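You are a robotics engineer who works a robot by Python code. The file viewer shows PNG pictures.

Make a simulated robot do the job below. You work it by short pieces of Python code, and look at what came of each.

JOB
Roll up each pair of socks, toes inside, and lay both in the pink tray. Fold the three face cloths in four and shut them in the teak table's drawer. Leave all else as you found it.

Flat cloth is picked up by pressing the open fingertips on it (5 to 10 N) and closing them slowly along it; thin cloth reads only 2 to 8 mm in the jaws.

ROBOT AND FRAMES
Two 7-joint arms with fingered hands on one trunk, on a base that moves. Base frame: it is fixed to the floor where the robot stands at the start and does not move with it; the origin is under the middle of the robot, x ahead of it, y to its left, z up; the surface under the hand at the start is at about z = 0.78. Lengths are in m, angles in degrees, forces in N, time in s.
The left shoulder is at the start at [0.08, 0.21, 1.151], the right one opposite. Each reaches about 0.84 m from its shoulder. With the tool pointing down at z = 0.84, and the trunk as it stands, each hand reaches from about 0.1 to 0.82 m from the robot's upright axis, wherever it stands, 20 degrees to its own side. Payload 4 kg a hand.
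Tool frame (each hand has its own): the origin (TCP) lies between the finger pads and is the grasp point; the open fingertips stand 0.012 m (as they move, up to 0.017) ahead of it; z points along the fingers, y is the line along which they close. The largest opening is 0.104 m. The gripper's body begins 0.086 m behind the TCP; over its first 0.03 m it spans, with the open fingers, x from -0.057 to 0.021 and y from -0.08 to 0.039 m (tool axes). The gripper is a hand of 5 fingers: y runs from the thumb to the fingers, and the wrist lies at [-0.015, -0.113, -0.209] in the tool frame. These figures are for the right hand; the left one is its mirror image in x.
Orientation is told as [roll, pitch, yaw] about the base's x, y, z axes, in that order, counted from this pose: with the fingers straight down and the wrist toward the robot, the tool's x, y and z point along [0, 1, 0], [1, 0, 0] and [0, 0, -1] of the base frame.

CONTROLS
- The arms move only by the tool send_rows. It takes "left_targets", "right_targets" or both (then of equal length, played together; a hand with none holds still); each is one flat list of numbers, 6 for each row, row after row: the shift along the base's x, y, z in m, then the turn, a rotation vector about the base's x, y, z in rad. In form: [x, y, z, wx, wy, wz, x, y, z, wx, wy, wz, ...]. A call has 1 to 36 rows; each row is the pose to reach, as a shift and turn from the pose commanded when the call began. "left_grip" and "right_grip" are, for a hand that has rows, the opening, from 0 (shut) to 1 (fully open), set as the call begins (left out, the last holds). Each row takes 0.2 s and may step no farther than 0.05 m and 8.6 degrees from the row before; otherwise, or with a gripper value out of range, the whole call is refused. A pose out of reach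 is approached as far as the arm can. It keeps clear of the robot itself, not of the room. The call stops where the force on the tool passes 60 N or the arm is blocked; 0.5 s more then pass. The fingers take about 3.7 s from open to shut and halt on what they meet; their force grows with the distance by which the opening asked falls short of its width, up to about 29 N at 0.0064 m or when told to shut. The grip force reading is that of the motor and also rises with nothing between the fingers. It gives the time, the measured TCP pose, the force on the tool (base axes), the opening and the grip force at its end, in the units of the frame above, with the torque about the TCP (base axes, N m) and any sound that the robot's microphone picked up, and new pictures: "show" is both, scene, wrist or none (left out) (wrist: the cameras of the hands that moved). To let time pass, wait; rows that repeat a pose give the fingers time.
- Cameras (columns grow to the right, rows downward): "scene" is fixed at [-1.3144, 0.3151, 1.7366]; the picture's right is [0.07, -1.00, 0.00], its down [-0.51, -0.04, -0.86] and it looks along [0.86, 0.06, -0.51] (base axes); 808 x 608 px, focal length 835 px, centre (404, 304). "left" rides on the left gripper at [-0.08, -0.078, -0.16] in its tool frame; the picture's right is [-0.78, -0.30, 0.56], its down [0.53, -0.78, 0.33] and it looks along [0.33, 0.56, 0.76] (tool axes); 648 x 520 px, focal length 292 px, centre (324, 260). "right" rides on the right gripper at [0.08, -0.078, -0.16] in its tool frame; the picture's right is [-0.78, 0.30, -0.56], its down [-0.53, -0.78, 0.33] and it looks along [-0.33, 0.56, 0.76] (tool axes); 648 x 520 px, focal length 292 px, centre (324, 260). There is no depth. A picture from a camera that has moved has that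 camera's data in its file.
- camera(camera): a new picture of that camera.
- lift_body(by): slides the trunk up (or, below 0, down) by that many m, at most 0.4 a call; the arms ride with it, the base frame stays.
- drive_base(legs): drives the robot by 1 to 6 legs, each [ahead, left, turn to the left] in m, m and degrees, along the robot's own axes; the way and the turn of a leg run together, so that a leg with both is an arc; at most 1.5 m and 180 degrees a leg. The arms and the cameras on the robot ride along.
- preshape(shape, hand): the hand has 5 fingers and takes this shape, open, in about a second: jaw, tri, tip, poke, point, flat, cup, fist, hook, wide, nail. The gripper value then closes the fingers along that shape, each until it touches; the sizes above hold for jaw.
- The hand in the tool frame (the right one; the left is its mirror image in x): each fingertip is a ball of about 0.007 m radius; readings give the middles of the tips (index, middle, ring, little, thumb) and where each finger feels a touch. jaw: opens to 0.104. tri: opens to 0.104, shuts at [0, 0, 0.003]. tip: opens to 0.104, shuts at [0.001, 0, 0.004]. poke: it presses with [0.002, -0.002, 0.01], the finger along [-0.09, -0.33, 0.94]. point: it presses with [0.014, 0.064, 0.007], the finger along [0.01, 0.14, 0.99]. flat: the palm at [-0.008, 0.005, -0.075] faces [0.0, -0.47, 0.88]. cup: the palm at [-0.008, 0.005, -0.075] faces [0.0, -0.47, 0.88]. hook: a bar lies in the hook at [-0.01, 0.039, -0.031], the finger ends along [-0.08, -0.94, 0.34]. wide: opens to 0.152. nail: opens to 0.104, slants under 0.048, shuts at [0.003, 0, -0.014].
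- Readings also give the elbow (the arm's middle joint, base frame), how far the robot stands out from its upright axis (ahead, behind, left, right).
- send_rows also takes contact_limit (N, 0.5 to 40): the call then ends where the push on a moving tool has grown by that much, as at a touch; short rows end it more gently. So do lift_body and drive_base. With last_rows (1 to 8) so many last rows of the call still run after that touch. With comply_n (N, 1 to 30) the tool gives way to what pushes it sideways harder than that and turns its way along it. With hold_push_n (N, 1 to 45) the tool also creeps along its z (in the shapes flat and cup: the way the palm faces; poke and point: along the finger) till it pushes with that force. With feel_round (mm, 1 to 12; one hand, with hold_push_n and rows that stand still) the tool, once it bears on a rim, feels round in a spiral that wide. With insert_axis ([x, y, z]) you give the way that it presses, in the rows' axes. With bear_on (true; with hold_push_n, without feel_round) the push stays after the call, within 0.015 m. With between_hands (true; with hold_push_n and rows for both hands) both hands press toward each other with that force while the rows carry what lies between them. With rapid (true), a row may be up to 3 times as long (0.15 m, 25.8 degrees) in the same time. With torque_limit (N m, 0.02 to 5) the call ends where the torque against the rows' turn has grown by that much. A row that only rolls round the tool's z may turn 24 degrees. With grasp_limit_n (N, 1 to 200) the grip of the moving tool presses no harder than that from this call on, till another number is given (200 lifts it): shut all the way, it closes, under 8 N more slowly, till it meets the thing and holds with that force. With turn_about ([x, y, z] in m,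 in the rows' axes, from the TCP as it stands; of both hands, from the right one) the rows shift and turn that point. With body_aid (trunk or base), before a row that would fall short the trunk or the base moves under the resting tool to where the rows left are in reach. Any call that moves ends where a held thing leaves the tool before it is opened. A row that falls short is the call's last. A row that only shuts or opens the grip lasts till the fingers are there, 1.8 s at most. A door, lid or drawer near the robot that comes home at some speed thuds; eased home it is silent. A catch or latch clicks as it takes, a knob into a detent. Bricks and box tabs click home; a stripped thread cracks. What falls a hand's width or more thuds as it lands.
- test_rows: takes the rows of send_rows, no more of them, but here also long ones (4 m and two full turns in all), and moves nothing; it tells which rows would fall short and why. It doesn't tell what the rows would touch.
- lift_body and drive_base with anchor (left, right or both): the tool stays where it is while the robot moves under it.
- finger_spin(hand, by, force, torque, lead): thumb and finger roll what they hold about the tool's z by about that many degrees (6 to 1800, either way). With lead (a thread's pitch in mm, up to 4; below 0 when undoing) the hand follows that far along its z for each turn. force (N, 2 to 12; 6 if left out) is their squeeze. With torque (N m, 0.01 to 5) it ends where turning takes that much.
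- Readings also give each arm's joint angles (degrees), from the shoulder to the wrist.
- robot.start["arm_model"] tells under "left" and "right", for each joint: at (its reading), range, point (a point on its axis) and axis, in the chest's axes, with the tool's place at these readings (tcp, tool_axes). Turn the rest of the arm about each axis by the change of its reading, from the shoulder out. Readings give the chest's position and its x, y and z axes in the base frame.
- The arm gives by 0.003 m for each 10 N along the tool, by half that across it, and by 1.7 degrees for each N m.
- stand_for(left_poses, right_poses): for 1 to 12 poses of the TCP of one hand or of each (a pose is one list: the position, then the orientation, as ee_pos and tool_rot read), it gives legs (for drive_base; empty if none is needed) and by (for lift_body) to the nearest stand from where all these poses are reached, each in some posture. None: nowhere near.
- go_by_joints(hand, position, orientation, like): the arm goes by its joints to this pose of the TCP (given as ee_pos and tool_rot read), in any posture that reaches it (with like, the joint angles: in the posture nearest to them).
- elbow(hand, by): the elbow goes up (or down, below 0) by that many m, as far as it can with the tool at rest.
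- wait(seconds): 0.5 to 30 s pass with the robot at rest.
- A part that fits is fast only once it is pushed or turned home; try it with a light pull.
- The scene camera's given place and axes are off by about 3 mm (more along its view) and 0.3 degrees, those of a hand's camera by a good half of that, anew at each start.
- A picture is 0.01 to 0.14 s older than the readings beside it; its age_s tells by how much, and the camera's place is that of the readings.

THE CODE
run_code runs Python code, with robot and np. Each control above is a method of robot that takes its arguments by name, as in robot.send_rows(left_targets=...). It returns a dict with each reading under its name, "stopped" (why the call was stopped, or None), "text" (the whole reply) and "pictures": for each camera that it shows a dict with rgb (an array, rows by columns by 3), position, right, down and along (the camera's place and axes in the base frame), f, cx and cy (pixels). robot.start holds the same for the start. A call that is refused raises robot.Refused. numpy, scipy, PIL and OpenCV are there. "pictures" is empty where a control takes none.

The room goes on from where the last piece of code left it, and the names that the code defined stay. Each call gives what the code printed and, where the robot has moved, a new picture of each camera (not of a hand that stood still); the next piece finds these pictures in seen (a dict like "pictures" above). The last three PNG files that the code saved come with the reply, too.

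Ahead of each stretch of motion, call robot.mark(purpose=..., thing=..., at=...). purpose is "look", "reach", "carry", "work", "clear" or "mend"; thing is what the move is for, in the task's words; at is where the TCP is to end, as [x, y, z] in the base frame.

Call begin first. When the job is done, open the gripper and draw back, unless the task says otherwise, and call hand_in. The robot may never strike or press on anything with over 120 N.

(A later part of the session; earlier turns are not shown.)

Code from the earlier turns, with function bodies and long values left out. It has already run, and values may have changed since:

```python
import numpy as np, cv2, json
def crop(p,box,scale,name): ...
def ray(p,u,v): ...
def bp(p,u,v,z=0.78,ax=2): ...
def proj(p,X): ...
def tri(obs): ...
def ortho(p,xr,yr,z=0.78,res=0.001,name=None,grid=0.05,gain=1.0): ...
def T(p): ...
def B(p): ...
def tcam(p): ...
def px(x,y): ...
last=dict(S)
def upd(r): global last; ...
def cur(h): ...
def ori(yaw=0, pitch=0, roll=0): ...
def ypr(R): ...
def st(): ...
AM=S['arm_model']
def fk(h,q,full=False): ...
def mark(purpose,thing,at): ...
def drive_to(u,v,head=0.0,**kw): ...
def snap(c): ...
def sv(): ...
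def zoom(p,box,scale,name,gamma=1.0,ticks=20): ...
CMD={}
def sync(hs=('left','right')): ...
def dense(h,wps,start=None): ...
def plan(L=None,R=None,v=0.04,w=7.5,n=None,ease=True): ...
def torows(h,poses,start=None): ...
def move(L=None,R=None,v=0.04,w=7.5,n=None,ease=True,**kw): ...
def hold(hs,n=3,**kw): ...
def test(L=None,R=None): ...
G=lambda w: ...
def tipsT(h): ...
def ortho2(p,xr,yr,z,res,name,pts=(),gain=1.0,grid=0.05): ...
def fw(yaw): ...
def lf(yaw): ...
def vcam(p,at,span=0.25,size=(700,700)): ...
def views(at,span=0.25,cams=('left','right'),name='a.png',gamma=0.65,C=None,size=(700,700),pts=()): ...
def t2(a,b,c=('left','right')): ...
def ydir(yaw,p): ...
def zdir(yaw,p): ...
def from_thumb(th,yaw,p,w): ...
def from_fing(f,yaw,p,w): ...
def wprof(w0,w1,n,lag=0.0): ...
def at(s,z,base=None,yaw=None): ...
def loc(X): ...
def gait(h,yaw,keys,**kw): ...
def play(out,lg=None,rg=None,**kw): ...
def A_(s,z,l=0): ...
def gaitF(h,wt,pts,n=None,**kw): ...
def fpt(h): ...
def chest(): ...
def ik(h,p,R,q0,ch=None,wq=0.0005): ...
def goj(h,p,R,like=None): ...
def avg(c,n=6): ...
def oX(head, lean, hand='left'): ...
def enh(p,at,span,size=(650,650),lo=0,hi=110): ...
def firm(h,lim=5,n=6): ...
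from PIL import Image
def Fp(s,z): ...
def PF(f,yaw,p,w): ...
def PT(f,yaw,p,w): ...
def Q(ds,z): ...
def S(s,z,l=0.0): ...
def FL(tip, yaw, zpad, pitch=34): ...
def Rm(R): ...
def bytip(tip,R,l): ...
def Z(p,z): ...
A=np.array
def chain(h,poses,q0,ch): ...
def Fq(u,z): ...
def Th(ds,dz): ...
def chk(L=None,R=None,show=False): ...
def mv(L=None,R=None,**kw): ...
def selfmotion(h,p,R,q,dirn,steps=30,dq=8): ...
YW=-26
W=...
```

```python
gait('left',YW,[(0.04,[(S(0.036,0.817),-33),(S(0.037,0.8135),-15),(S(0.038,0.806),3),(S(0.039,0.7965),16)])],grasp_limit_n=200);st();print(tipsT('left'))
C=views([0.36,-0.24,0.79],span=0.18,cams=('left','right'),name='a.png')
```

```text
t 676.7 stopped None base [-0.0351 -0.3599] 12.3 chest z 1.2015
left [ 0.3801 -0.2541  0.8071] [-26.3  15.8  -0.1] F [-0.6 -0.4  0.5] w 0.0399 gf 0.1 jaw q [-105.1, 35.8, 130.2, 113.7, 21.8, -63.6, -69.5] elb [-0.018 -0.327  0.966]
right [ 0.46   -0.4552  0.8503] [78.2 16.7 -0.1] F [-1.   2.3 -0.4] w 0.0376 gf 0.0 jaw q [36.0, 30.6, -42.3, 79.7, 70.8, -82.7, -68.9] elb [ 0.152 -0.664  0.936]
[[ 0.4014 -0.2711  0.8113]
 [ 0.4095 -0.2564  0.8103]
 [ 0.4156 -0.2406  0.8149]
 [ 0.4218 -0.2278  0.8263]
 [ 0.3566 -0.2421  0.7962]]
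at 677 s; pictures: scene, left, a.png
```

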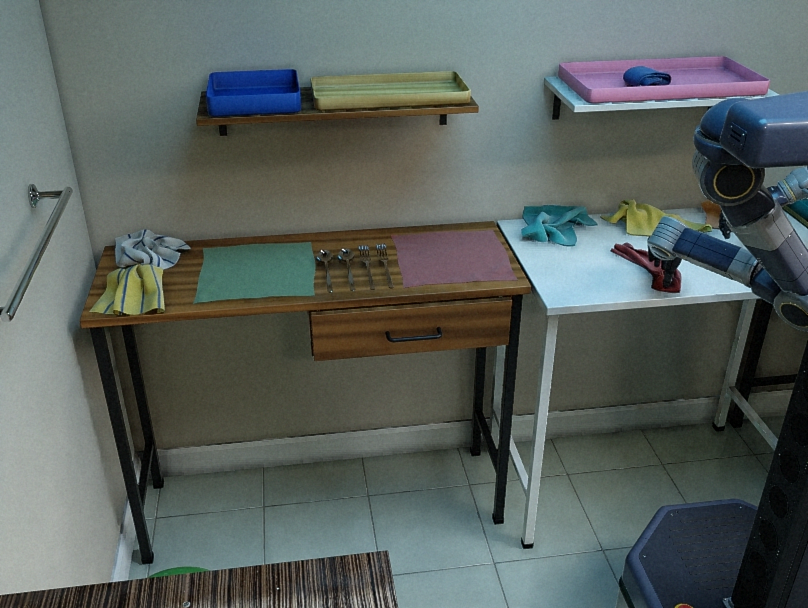

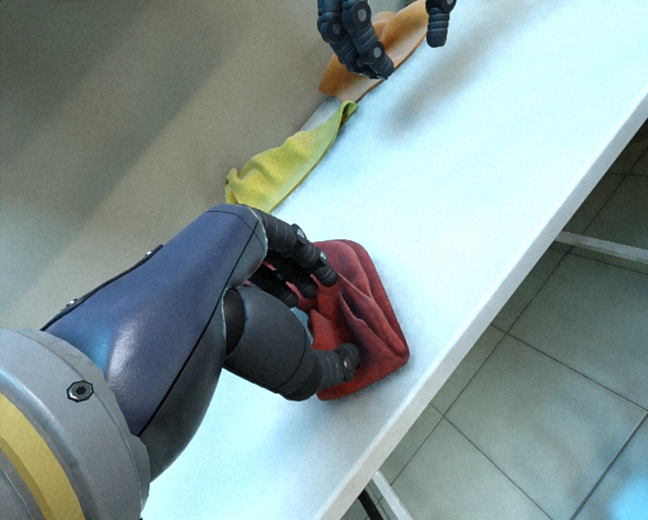

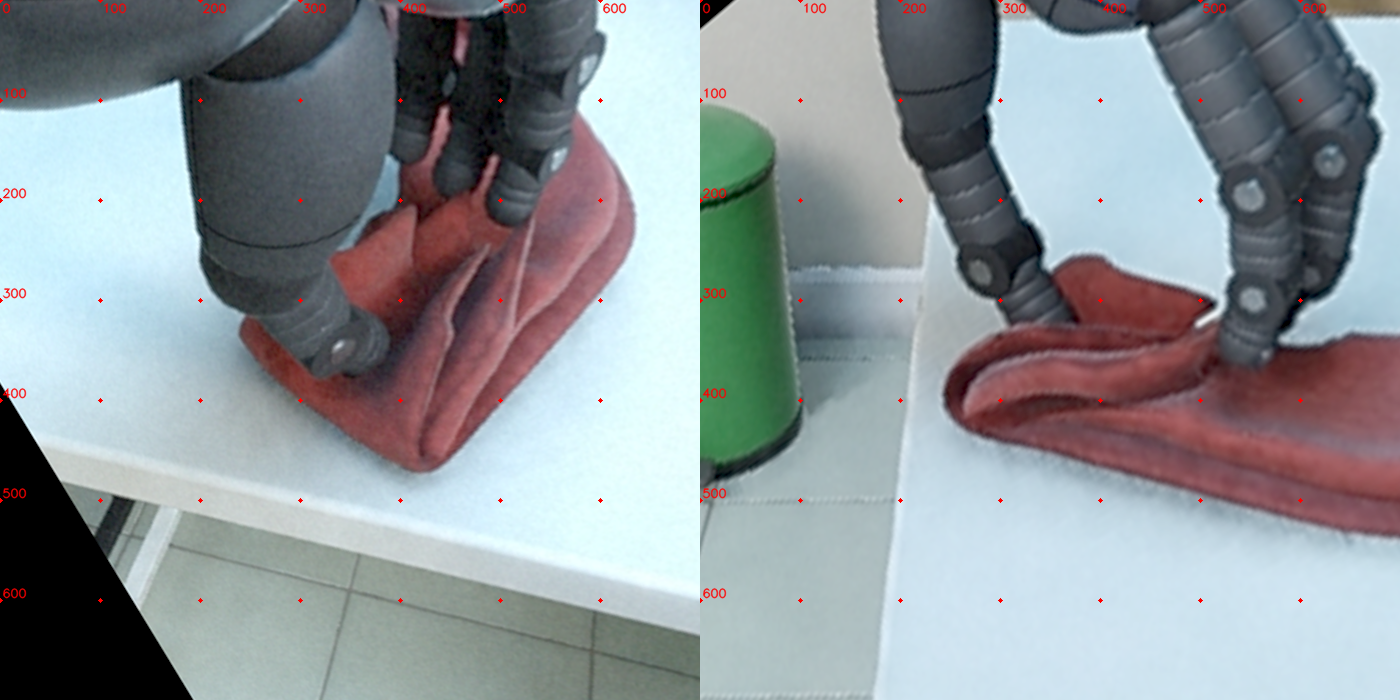

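```python
print(np.round(AM['left']['axis'][:3],2),np.round(AM['left']['point'][:4],3),AM['left']['at'])
q=np.array(last['left_joint angles']);p,R=cur('left')
for o in selfmotion('left',p,R,q,A([0,-1,0,0,0,0,0]),12,16): print(*o)
```

```text
[[-0.   -0.    1.  ]
 [ 1.    0.08  0.  ]
 [ 0.02 -0.31  0.95]] [[ 0.078  0.209  0.07 ]
 [ 0.078  0.209  0.   ]
 [ 0.076  0.237 -0.085]
 [ 0.062  0.286 -0.29 ]] [94.48, 18.22, -33.31, 120.31, 44.14, -107.6, -36.24]
[-115.   29.  133.  113.   23.  -60.  -61.] [-0.035 -0.29   0.946]
[-127.   24.  139.  113.   24.  -58.  -53.] [-0.046 -0.255  0.934]
[-139.   21.  146.  113.   24.  -55.  -47.] [-0.053 -0.225  0.927]
[-151.   18.  154.  113.   24.  -53.  -41.] [-0.056 -0.2    0.923]
[-163.   17.  163.  113.   24.  -52.  -37.] [-0.057 -0.179  0.921]
[-175.   16.  173.  113.   24.  -50.  -33.] [-0.057 -0.159  0.919]
[-187.   16.  182.  113.   23.  -49.  -29.] [-0.056 -0.141  0.919]
[-199.   17.  192.  113.   23.  -48.  -24.] [-0.054 -0.122  0.92 ]
[-211.   18.  201.  113.   22.  -46.  -20.] [-0.05  -0.103  0.922]
[-223.   19.  209.  113.   21.  -45.  -14.] [-0.045 -0.081  0.925]
[-235.   22.  217.  113.   19.  -43.   -8.] [-0.037 -0.056  0.93 ]
[-246.   26.  223.  113.   17.  -41.    1.] [-0.026 -0.027  0.938]
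at 677 s; pictures: none, as the robot has not moved
```

```python
p,R=CMD['left']
mark('clear','red socks',p+A([0.02,0,0.06]))
mv(L=[(p+A([0,0,0.025]),R),(p+A([0.012,0,0.048]),ori(YW,10)),(p+A([0.05,0.0,0.062]),ori(-18,-2))],v=0.015);st()
C=views([0.36,-0.24,0.79],span=0.18,cams=('left','right'),name='a.png')
ortho2(C['left'],(0.30,0.50),(-0.34,-0.14),0.792,0.0004,'b.png',grid=0.02,gain=1.2);
q=np.array(last['left_joint angles']);p,R=cur('left')
for o in selfmotion('left',p,R,q,A([0,-1,0,0,0,0,0]),10,16): print(*o)
```

```text
t 678.7 stopped None base [-0.0351 -0.36  ] 12.3 chest z 1.2014
left [ 0.4303 -0.2541  0.8693] [-18.   -2.   -0.1] F [-0.2 -0.7 -0.7] w 0.0399 gf 0.0 jaw q [-72.6, 46.7, 88.0, 109.3, -22.7, -80.6, -47.3] elb [ 0.092 -0.365  0.995]
right [ 0.46   -0.4555  0.8503] [78.1 16.7 -0.1] F [-0.6  2.3 -0.1] w 0.0376 gf 0.0 jaw q [36.1, 30.5, -42.3, 79.9, 70.8, -82.8, -68.8] elb [ 0.151 -0.664  0.936]
[-71.  38.  80. 109. -17. -84. -39.] [ 0.088 -0.33   0.962]
[-67.  30.  72. 109. -12. -86. -31.] [ 0.085 -0.293  0.938]
[-61.  24.  61. 109.  -8. -87. -24.] [ 0.085 -0.259  0.923]
[-53.  19.  50. 109.  -4. -88. -19.] [ 0.086 -0.232  0.914]
[-44.  16.  39. 109.  -2. -88. -15.] [ 0.088 -0.21   0.909]
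[-34.  15.  27. 109.   1. -88. -12.] [ 0.09  -0.193  0.907]
[-24.  14.  15. 109.   2. -88.  -9.] [ 0.092 -0.179  0.906]
[-13.  13.   3. 109.   4. -88.  -7.] [ 0.095 -0.166  0.905]
[ -3.  13.  -9. 109.   6. -87.  -4.] [ 0.097 -0.153  0.905]
[  7.  14. -20. 109.   7. -87.  -2.] [ 0.1   -0.139  0.906]
at 679 s; pictures: scene, left, a.png, b.png
```

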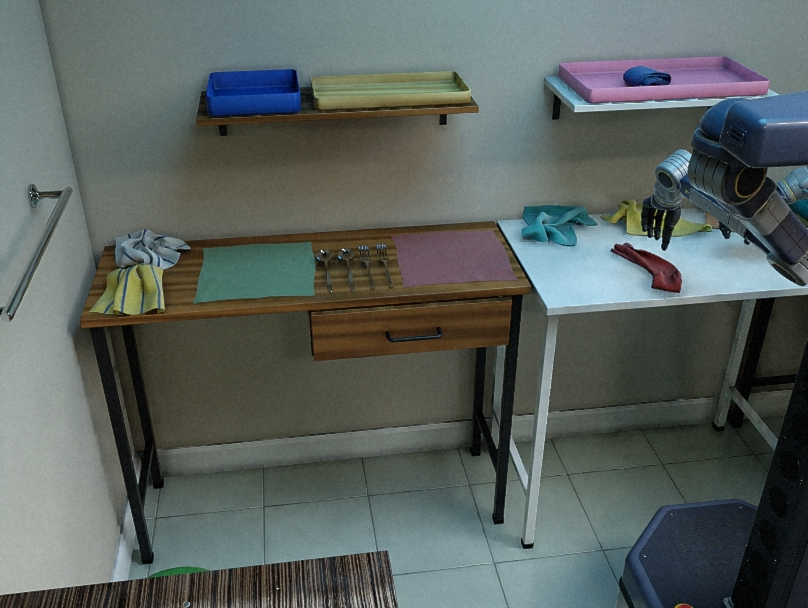

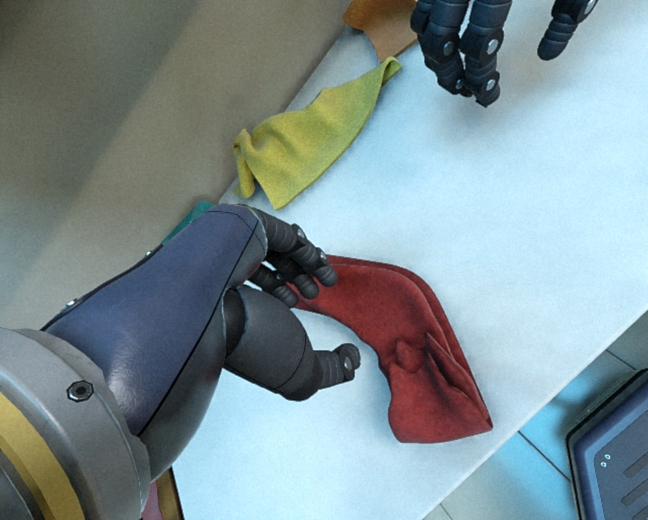

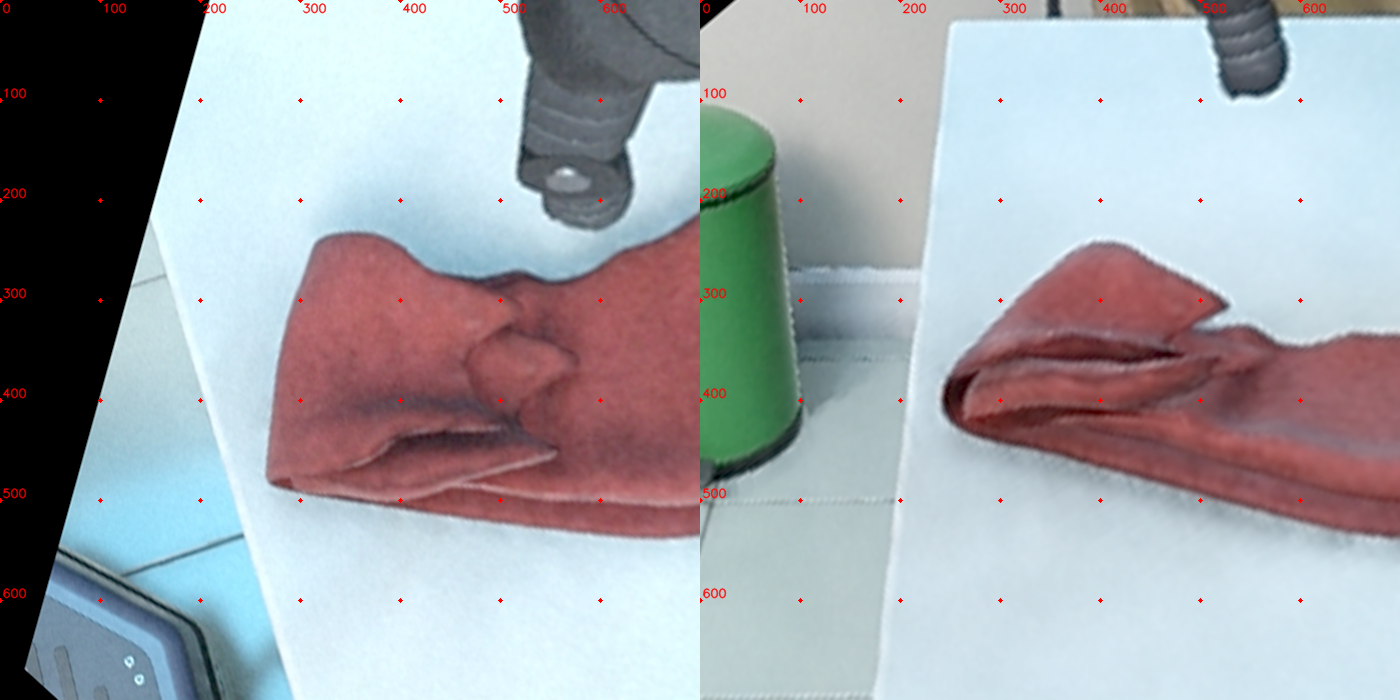

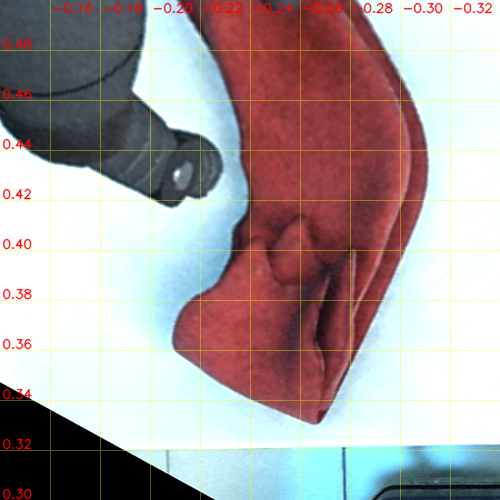

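```python
mark('reach','red socks',S(-0.01,0.795))
upd(robot.elbow(hand='left',by=-0.12));st()
YW=-26;p0=A([0.322,-0.229,0.779])
W=[PF(S(0.075,0.845),-23,8,0.052),PF(S(0.054,0.815),YW,14,0.06),PF(S(0.052,0.7955),YW,14,0.06)]
W2=[PF(S(0.035,0.7952),YW,26,0.06),PF(S(0.015,0.795),YW,42,0.06),PF(S(0.0,0.795),YW,50,0.06)]
chk(L=W+W2,show=True)
```

```text
t 680.4 stopped None base [-0.0351 -0.36  ] 12.3 chest z 1.2009
left [ 0.4302 -0.2537  0.8687] [-18.   -1.9  -0.1] F [ 0.6 -1.6 -0.6] w 0.0399 gf 0.0 jaw q [-46.2, 16.7, 41.0, 109.3, -2.2, -87.7, -15.6] elb [ 0.085 -0.212  0.909]
right [ 0.46   -0.455   0.8504] [78.1 16.7 -0.1] F [ 0.1  2.1 -0.8] w 0.0376 gf 0.1 jaw q [36.1, 30.6, -42.3, 79.9, 70.8, -82.8, -68.8] elb [ 0.152 -0.664  0.935]
every row is in reach
left fingertips at the last pose, as now bent (base frame): [[0.356, -0.159, 0.787], [0.36, -0.142, 0.787], [0.361, -0.125, 0.789], [0.357, -0.11, 0.799], [0.322, -0.145, 0.745]]
at 680 s; pictures: scene
```

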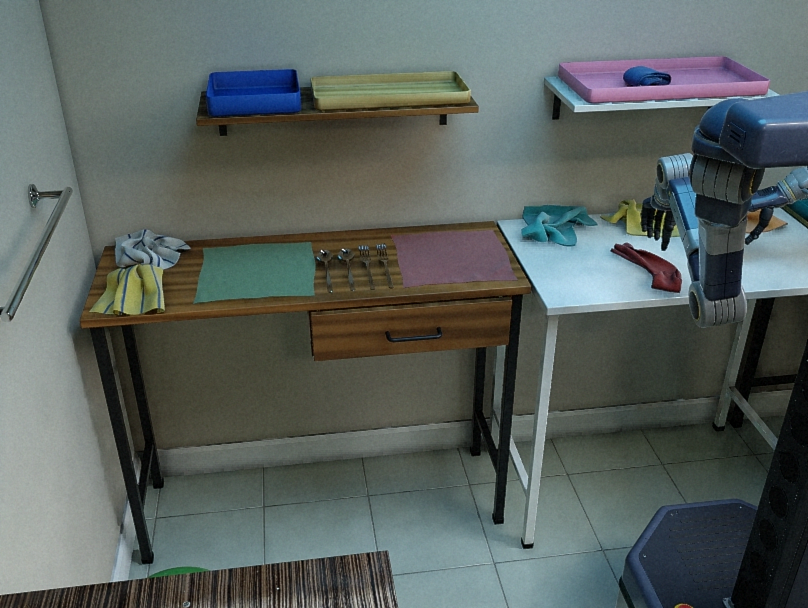

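```python
move(L=W,v=0.018,lg=G(0.06));st()
mv(L=W2,v=0.012,w=7);st()
C=views([0.33,-0.235,0.785],span=0.18,cams=('left','right'),name='a.png')
```

```text
t 682.9 stopped None base [-0.0351 -0.36  ] 12.3 chest z 1.2009
left [ 0.3355 -0.2353  0.7909] [-26.1  14.1   0.1] F [-0.5 -1.6  1.9] w 0.0596 gf 0.2 jaw q [-48.8, -32.3, 28.3, 117.2, 17.7, -37.0, -4.1] elb [-0.077 -0.026  0.957]
right [ 0.46   -0.4548  0.8505] [78.2 16.7 -0.1] F [ 0.5  2.1 -1.1] w 0.0376 gf 0.1 jaw q [36.0, 30.7, -42.3, 79.7, 70.8, -82.8, -68.8] elb [ 0.152 -0.664  0.935]
t 685.7 stopped None base [-0.0351 -0.3599] 12.3 chest z 1.2009
left [ 0.298  -0.2176  0.7686] [-26.6  50.1   0.6] F [-3.  -2.2  2.9] w 0.0592 gf 0.1 jaw q [-48.2, -45.3, 14.4, 91.2, 17.5, 39.6, -3.2] elb [-0.111  0.014  1.004]
right [ 0.4598 -0.4545  0.8505] [78.2 16.7 -0.1] F [ 0.3  2.1 -1. ] w 0.0376 gf 0.0 jaw q [35.9, 30.7, -42.3, 79.6, 70.9, -82.8, -68.8] elb [ 0.152 -0.664  0.936]
at 686 s; pictures: scene, left, a.png
```

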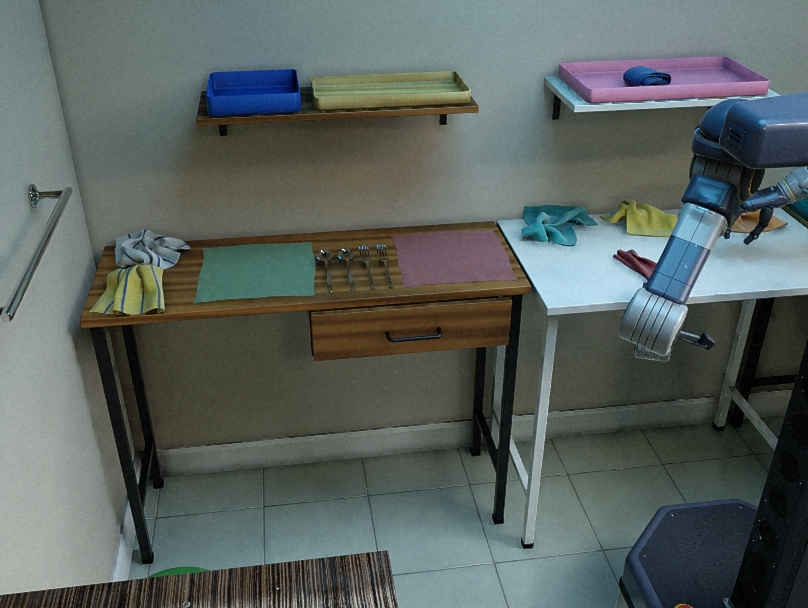

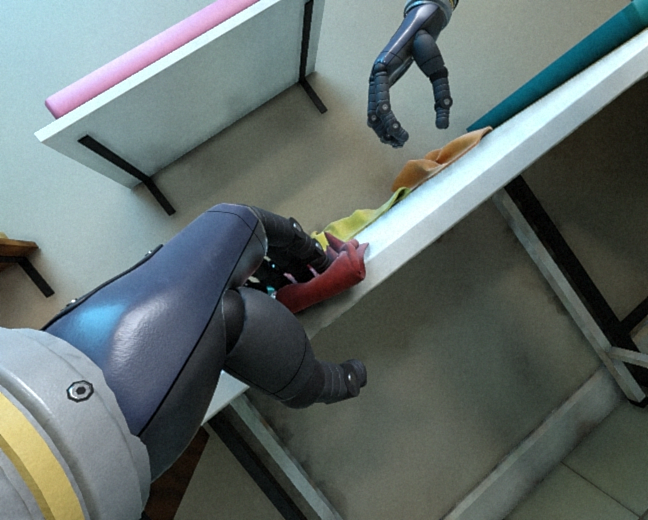

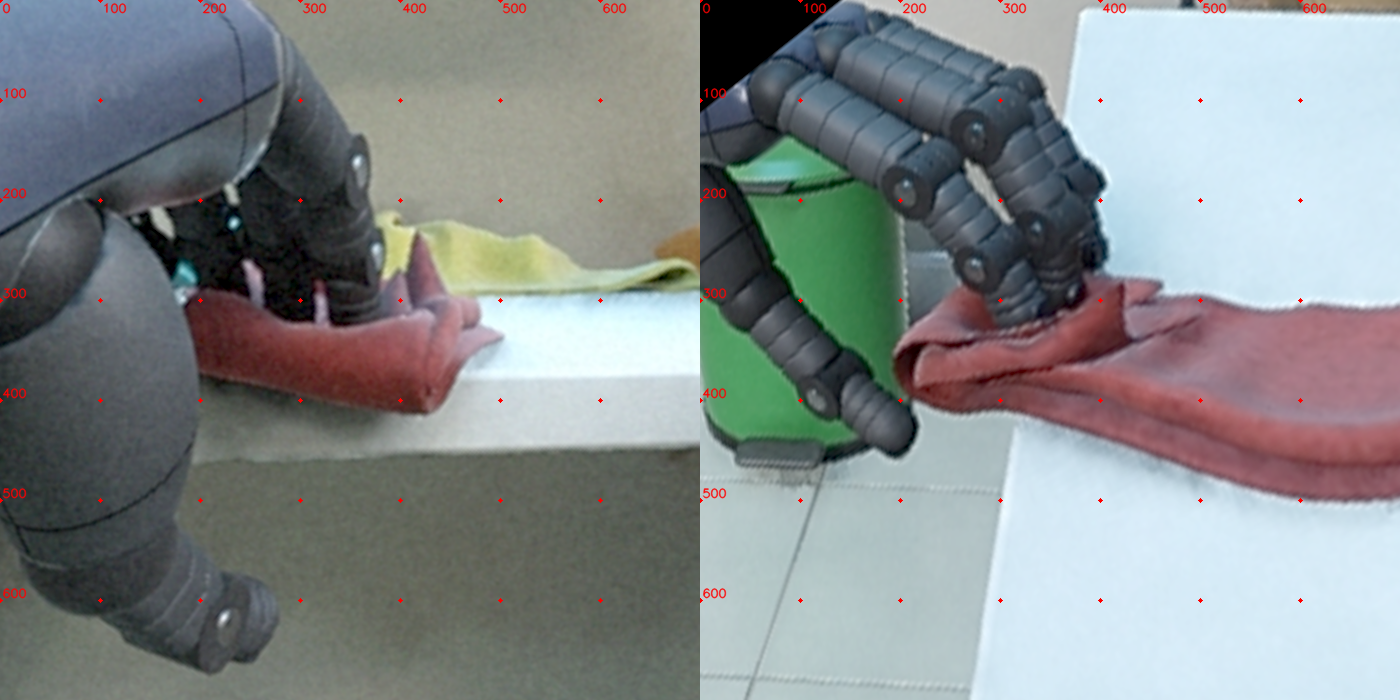

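```python
gaitF('left',0.0,[(S(-0.001,0.795),51,YW),(S(-0.002,0.7955),52,YW),(S(-0.003,0.797),53,YW),(S(-0.004,0.799),54,YW)],grasp_limit_n=14);firm('left');st()
C=views([0.33,-0.235,0.785],span=0.18,cams=('left','right'),name='a.png')
```

```text
left grip 14.0 0.0 [[-0.0067, 0.0054, 0.005], [0.0113, 0.0055, 0.0049], [0.0275, 0.0003, 0.0007], [0.0435, 0.0019, -0.0114], [0.0006, -0.0117, 0.0048]]
t 688.6 stopped None base [-0.0351 -0.36  ] 12.3 chest z 1.2009
left [ 0.3122 -0.2248  0.7952] [-26.2  54.2  -0.1] F [-1.9 -1.5  0.7] w 0.0 gf 14.0 jaw q [-48.7, -44.5, 15.6, 93.4, 17.1, 40.5, -2.3] elb [-0.108  0.013  1.001]
right [ 0.4599 -0.4546  0.8505] [78.2 16.7 -0.1] F [ 0.3  2.1 -1. ] w 0.0376 gf 0.0 jaw q [35.9, 30.7, -42.3, 79.7, 70.9, -82.8, -68.8] elb [ 0.152 -0.664  0.936]
at 690 s; pictures: scene, left, a.png
```

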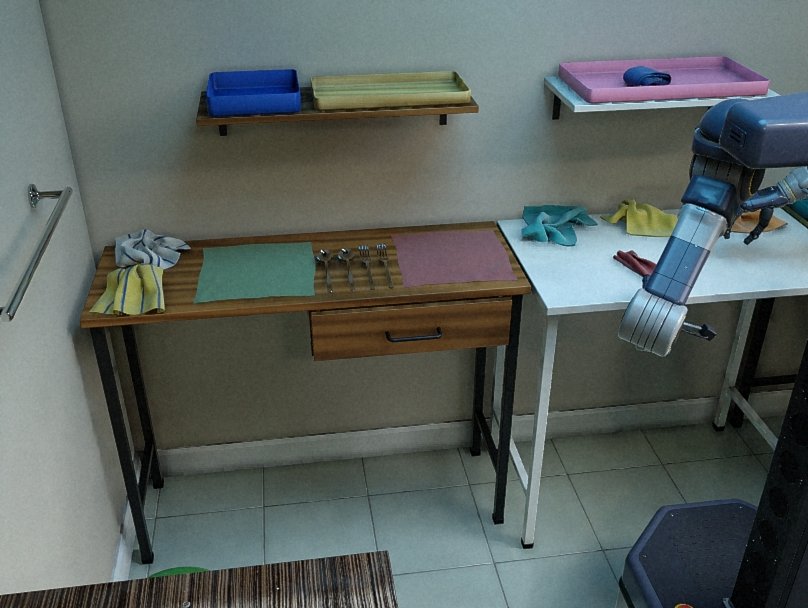

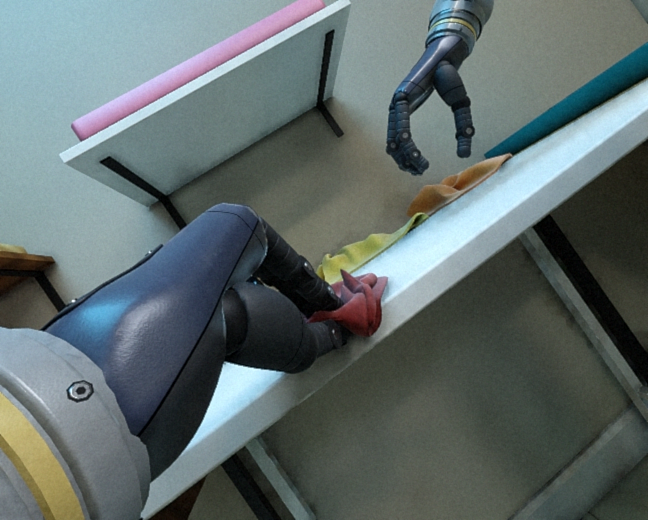

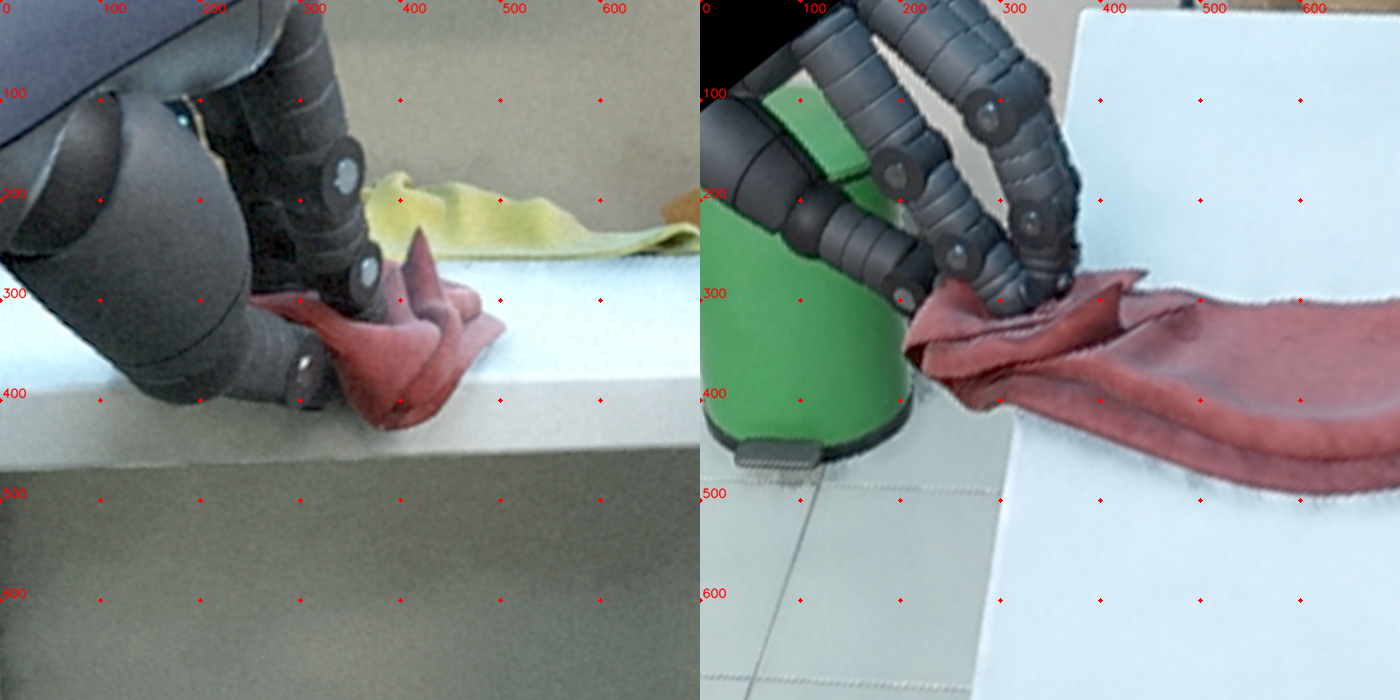

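```python
pp=S(-0.011,0.795)
def Pm(ds,z,hd=-20): return Z(pp+ds*fw(hd),z)
W=[(Pm(0.0,0.814),ori(-26,38)),(Pm(0.009,0.829),ori(-24,10)),(Pm(0.026,0.832),ori(-20,-20))]
W2=[(Pm(0.049,0.824),ori(-15,-40)),(Pm(0.067,0.813),ori(-12,-51))]
mark('work','red socks',W2[-1][0])
chk(L=W+W2)
move(L=W,v=0.012,w=7);st()
C=views([0.35,-0.24,0.80],span=0.18,cams=('left','right'),name='a.png')
```

```text
t 694.1 stopped None base [-0.0351 -0.36  ] 12.3 chest z 1.2009
left [ 0.3375 -0.2338  0.8316] [-20.3 -20.1   0. ] F [ 1.6 -0.6 -2.1] w 0.0 gf 13.9 jaw q [-48.5, 9.3, 39.6, 112.6, -2.5, -103.0, -12.9] elb [ 0.058 -0.185  0.902]
right [ 0.4598 -0.4551  0.8505] [78.2 16.7 -0.1] F [ 0.3  2.1 -0.8] w 0.0376 gf 0.0 jaw q [36.0, 30.6, -42.3, 79.9, 70.8, -82.8, -68.8] elb [ 0.152 -0.664  0.935]
at 694 s; pictures: scene, left, a.png
```

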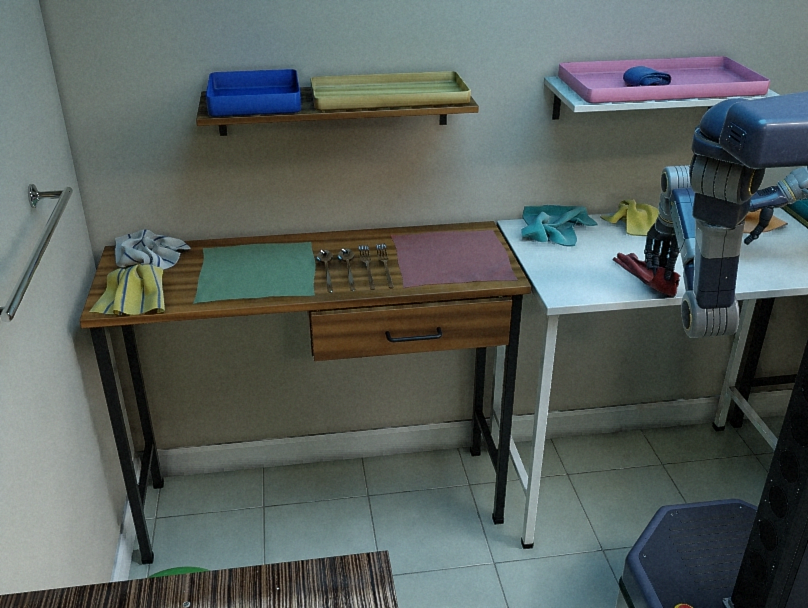

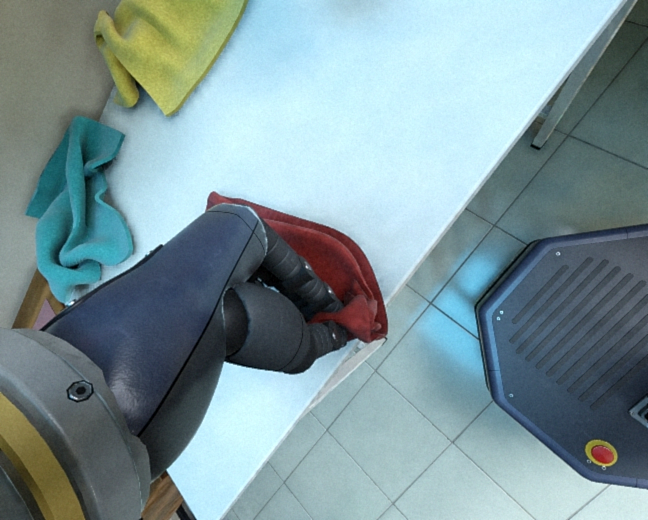

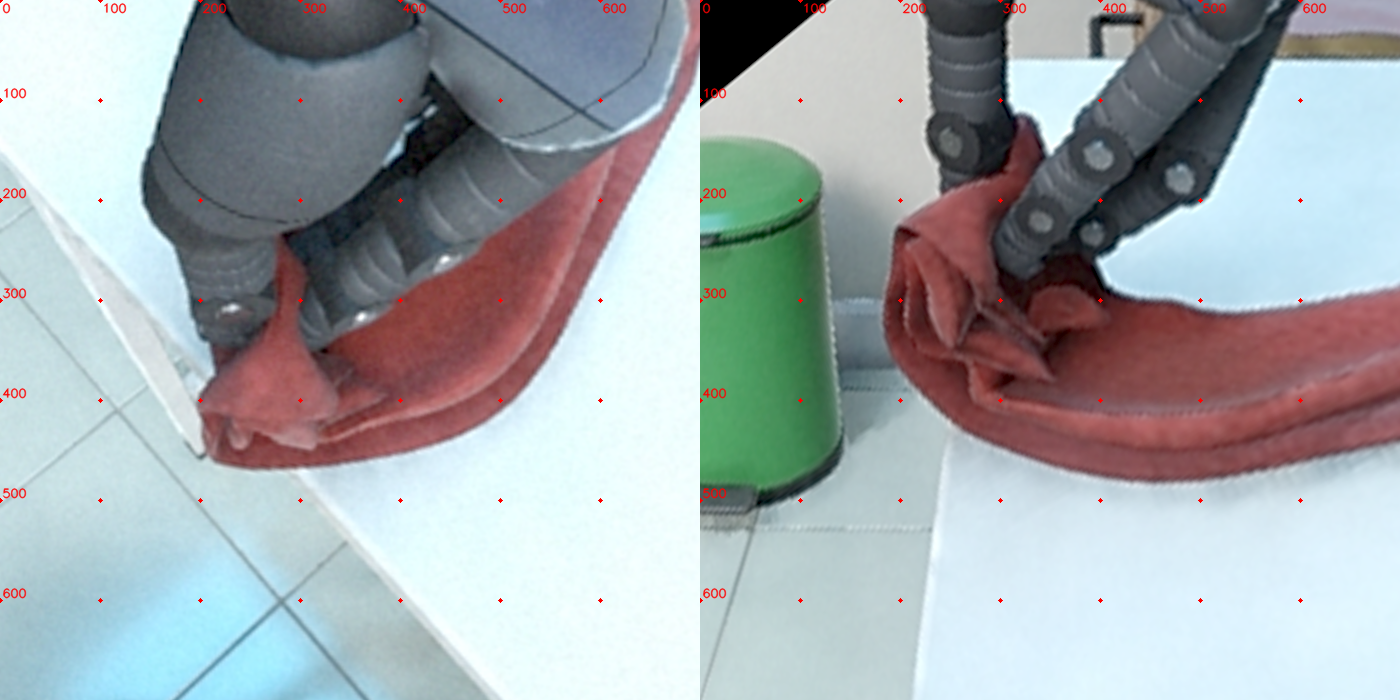

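```python
W2=[(Pm(0.047,0.830),ori(-16,-38)),(Pm(0.063,0.822),ori(-13,-48)),(Pm(0.071,0.814),ori(-12,-52))]
mv(L=W2,v=0.01,w=6);st()
C=views([0.37,-0.245,0.80],span=0.18,cams=('left','right'),name='a.png')
```

```text
t 696.4 stopped None base [-0.0351 -0.36  ] 12.3 chest z 1.2011
left [ 0.3794 -0.2497  0.8133] [-12.1 -52.1  -0.1] F [ 0.8 -1.4 -1.5] w 0.0 gf 13.7 jaw q [-37.1, 39.9, 41.1, 69.1, -29.1, -114.8, -14.7] elb [ 0.182 -0.27   0.961]
right [ 0.46   -0.4553  0.8503] [78.1 16.7 -0.1] F [ 0.2  2.1 -0.9] w 0.0376 gf 0.1 jaw q [36.1, 30.5, -42.3, 80.0, 70.7, -82.8, -68.8] elb [ 0.151 -0.664  0.935]
at 696 s; pictures: scene, left, a.png
```

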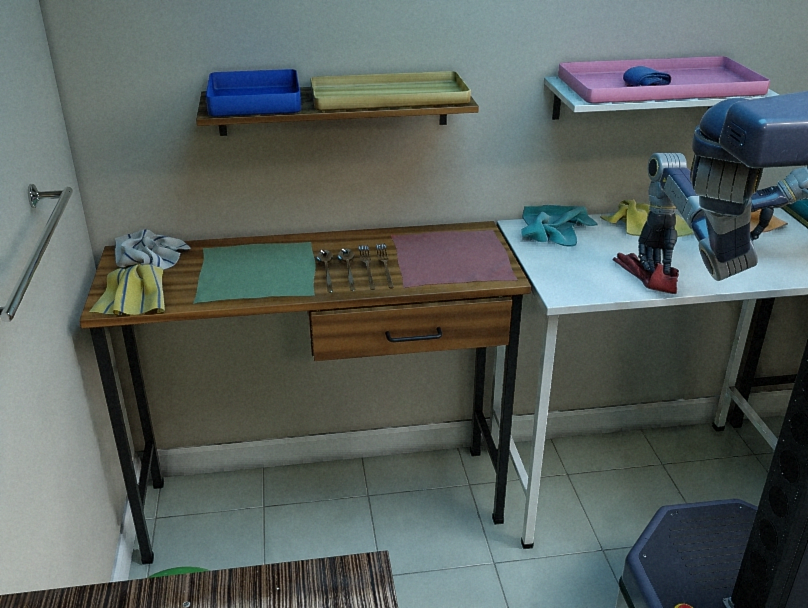

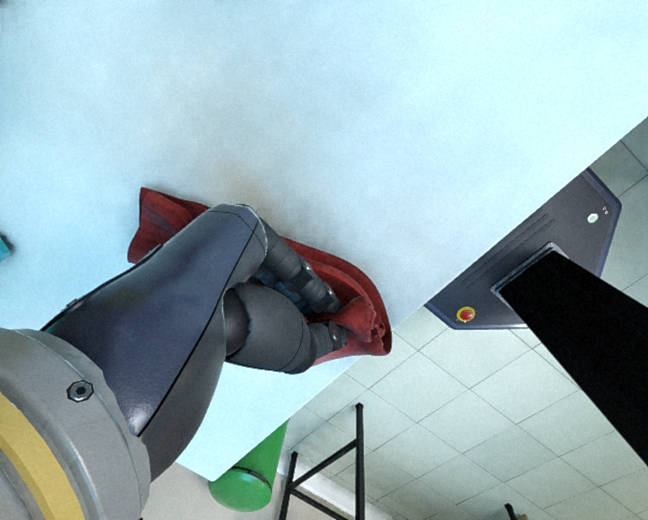

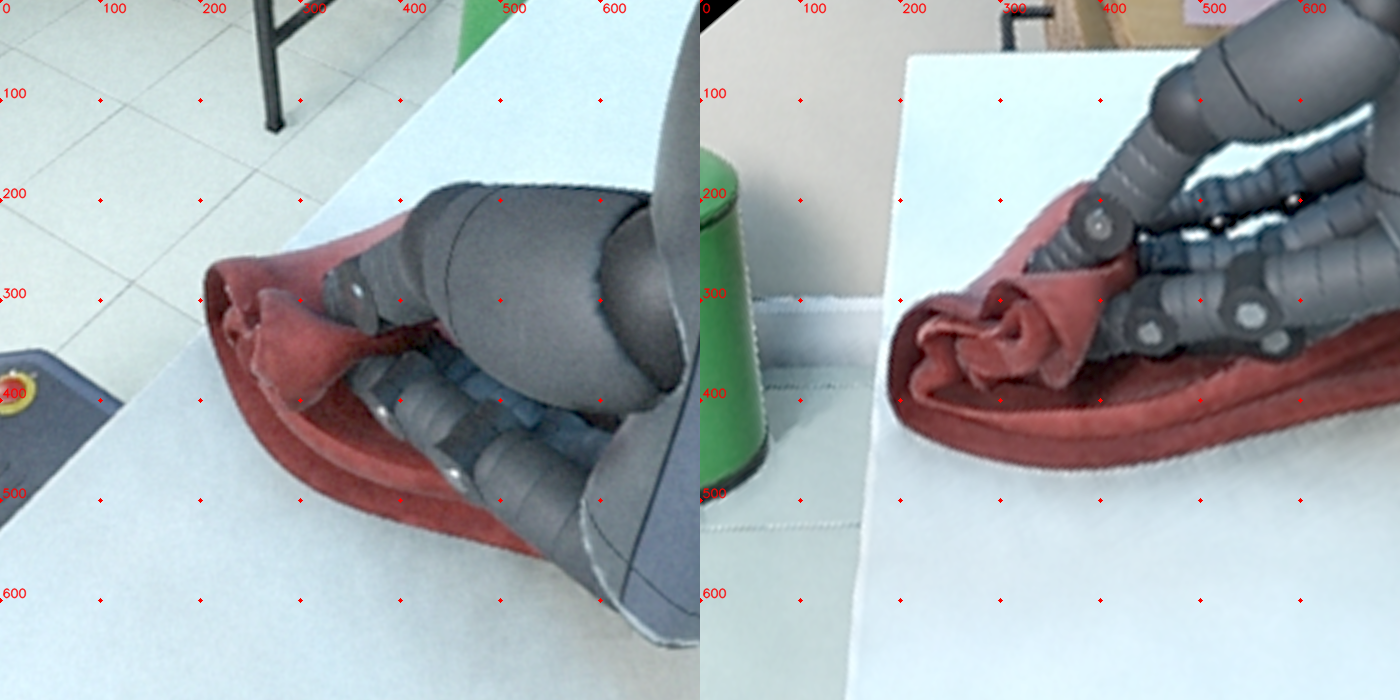

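```python
YW=-10
p,R=CMD['left'];th=p-0.011*ydir(-12,-52)+0.003*zdir(-12,-52);print(th)
def Th(ds,z): return Z(th+ds*fw(YW),z)
gait('left',YW,[(0.04,[(Th(0.003,0.821),-34,-12),(Th(0.006,0.817),-15,-11),(Th(0.009,0.809),2,-10),(Th(0.011,0.7995),13,-10)])],grasp_limit_n=200);st();print(tipsT('left'))
C=views([0.38,-0.245,0.79],span=0.18,cams=('left','right'),name='a.png')
```

```text
[ 0.3699 -0.2466  0.8208]
t 699.0 stopped None base [-0.0351 -0.36  ] 12.3 chest z 1.2007
left [ 0.4073 -0.2539  0.809 ] [-10.2  12.9   0.3] F [-0.5 -0.7  0.2] w 0.0399 gf 0.0 jaw q [-64.0, -14.0, 39.5, 111.7, -7.2, -53.1, 20.7] elb [-0.005 -0.078  0.913]
right [ 0.4596 -0.4546  0.8506] [78.2 16.7 -0.1] F [ 0.8  2.6 -0.7] w 0.0376 gf 0.0 jaw q [36.0, 30.7, -42.3, 79.8, 70.8, -82.8, -68.8] elb [ 0.152 -0.664  0.935]
[[ 0.4338 -0.2651  0.8109]
 [ 0.4367 -0.2489  0.8113]
 [ 0.4393 -0.2313  0.8156]
 [ 0.4412 -0.2179  0.8278]
 [ 0.3814 -0.2489  0.7998]]
at 699 s; pictures: scene, left, a.png
```

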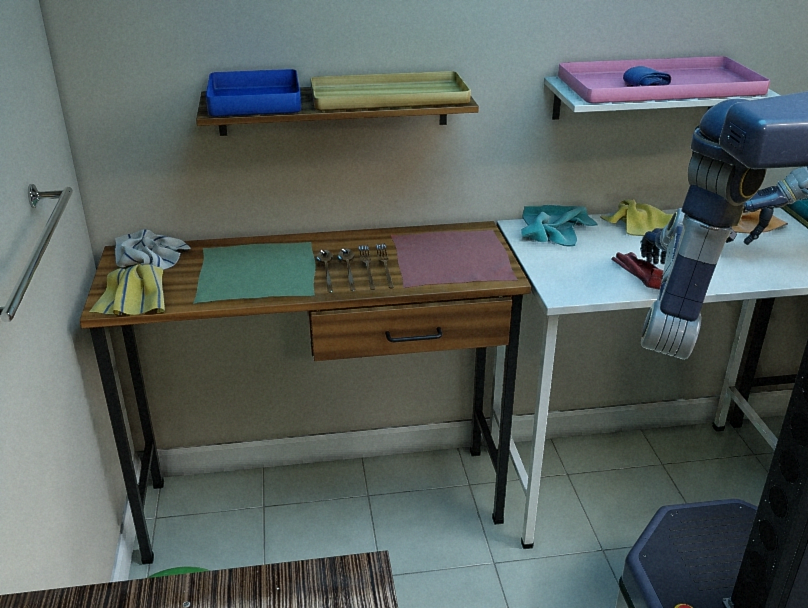

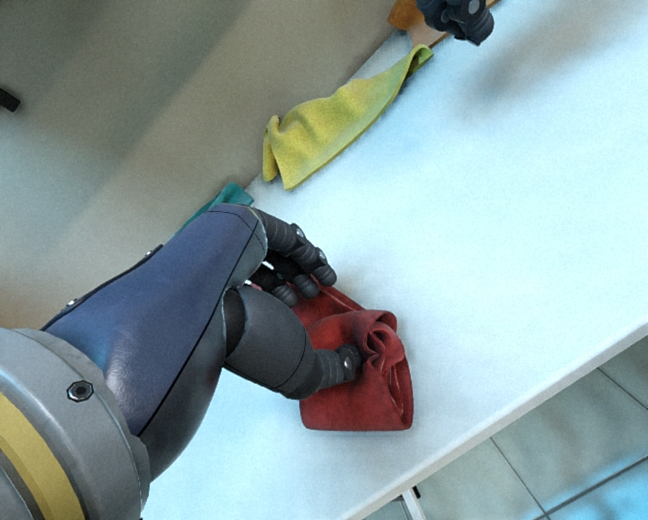

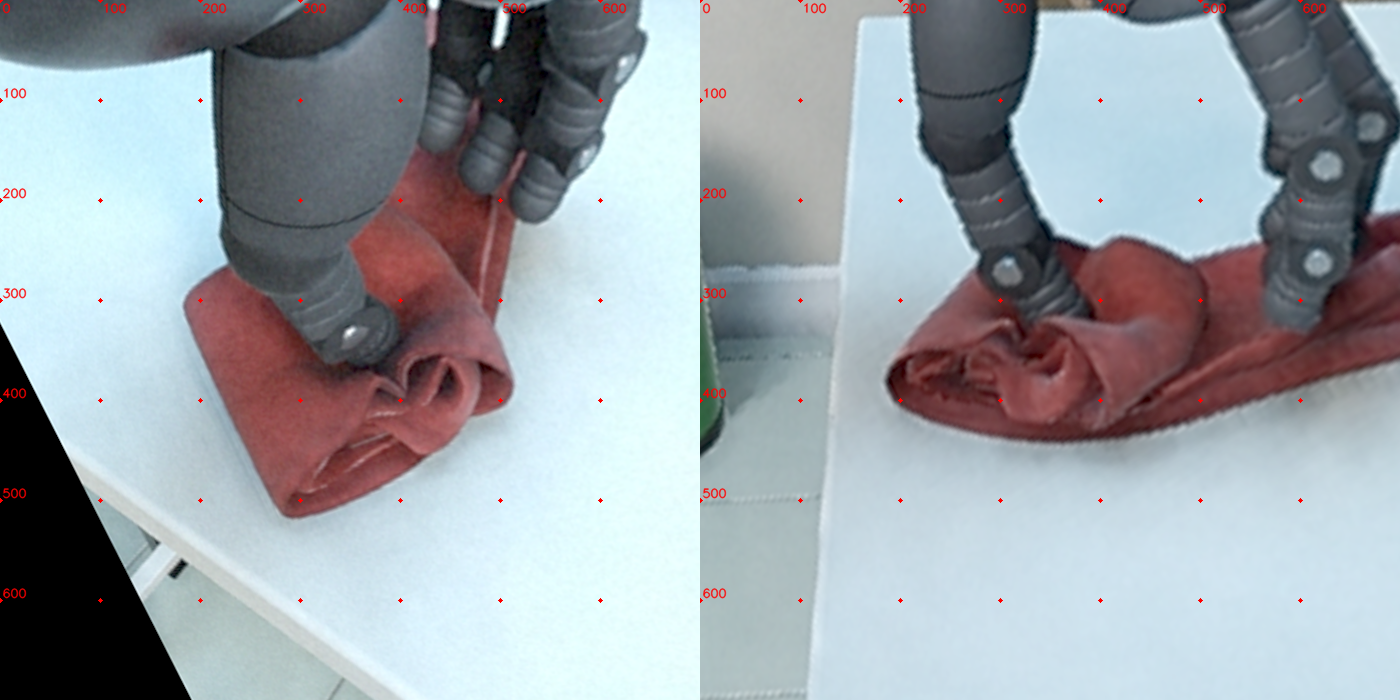

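```python
p,R=CMD['left']
mark('reach','red socks',[0.31,-0.23,0.80])
mv(L=[(p+A([0,0,0.022]),R),(p+A([-0.004,0,0.042]),R)],v=0.015);st()
C=views([0.38,-0.245,0.79],span=0.18,cams=('left','right'),name='a.png')
a=ortho2(C['left'],(0.30,0.58),(-0.32,-0.12),0.795,0.0004,None,grid=0.02,gain=1.2);b=ortho2(C['right'],(0.30,0.58),(-0.32,-0.12),0.79,0.0004,None,grid=0.02,gain=1.2)
Image.fromarray(np.hstack([a,b])).save('b.png')
```

```text
t 700.5 stopped None base [-0.0351 -0.36  ] 12.3 chest z 1.2006
left [ 0.4033 -0.2543  0.85  ] [-10.1  13.1  -0.1] F [ 0.9 -1.3 -2.5] w 0.0399 gf 0.1 jaw q [-63.2, -11.4, 41.0, 118.4, -5.3, -60.9, 16.5] elb [-0.001 -0.091  0.91 ]
right [ 0.46   -0.4549  0.8504] [78.2 16.7 -0.1] F [ 0.7  2.5 -0.8] w 0.0376 gf 0.1 jaw q [36.0, 30.7, -42.3, 79.8, 70.8, -82.8, -68.8] elb [ 0.152 -0.664  0.935]
at 700 s; pictures: scene, left, a.png, b.png
```

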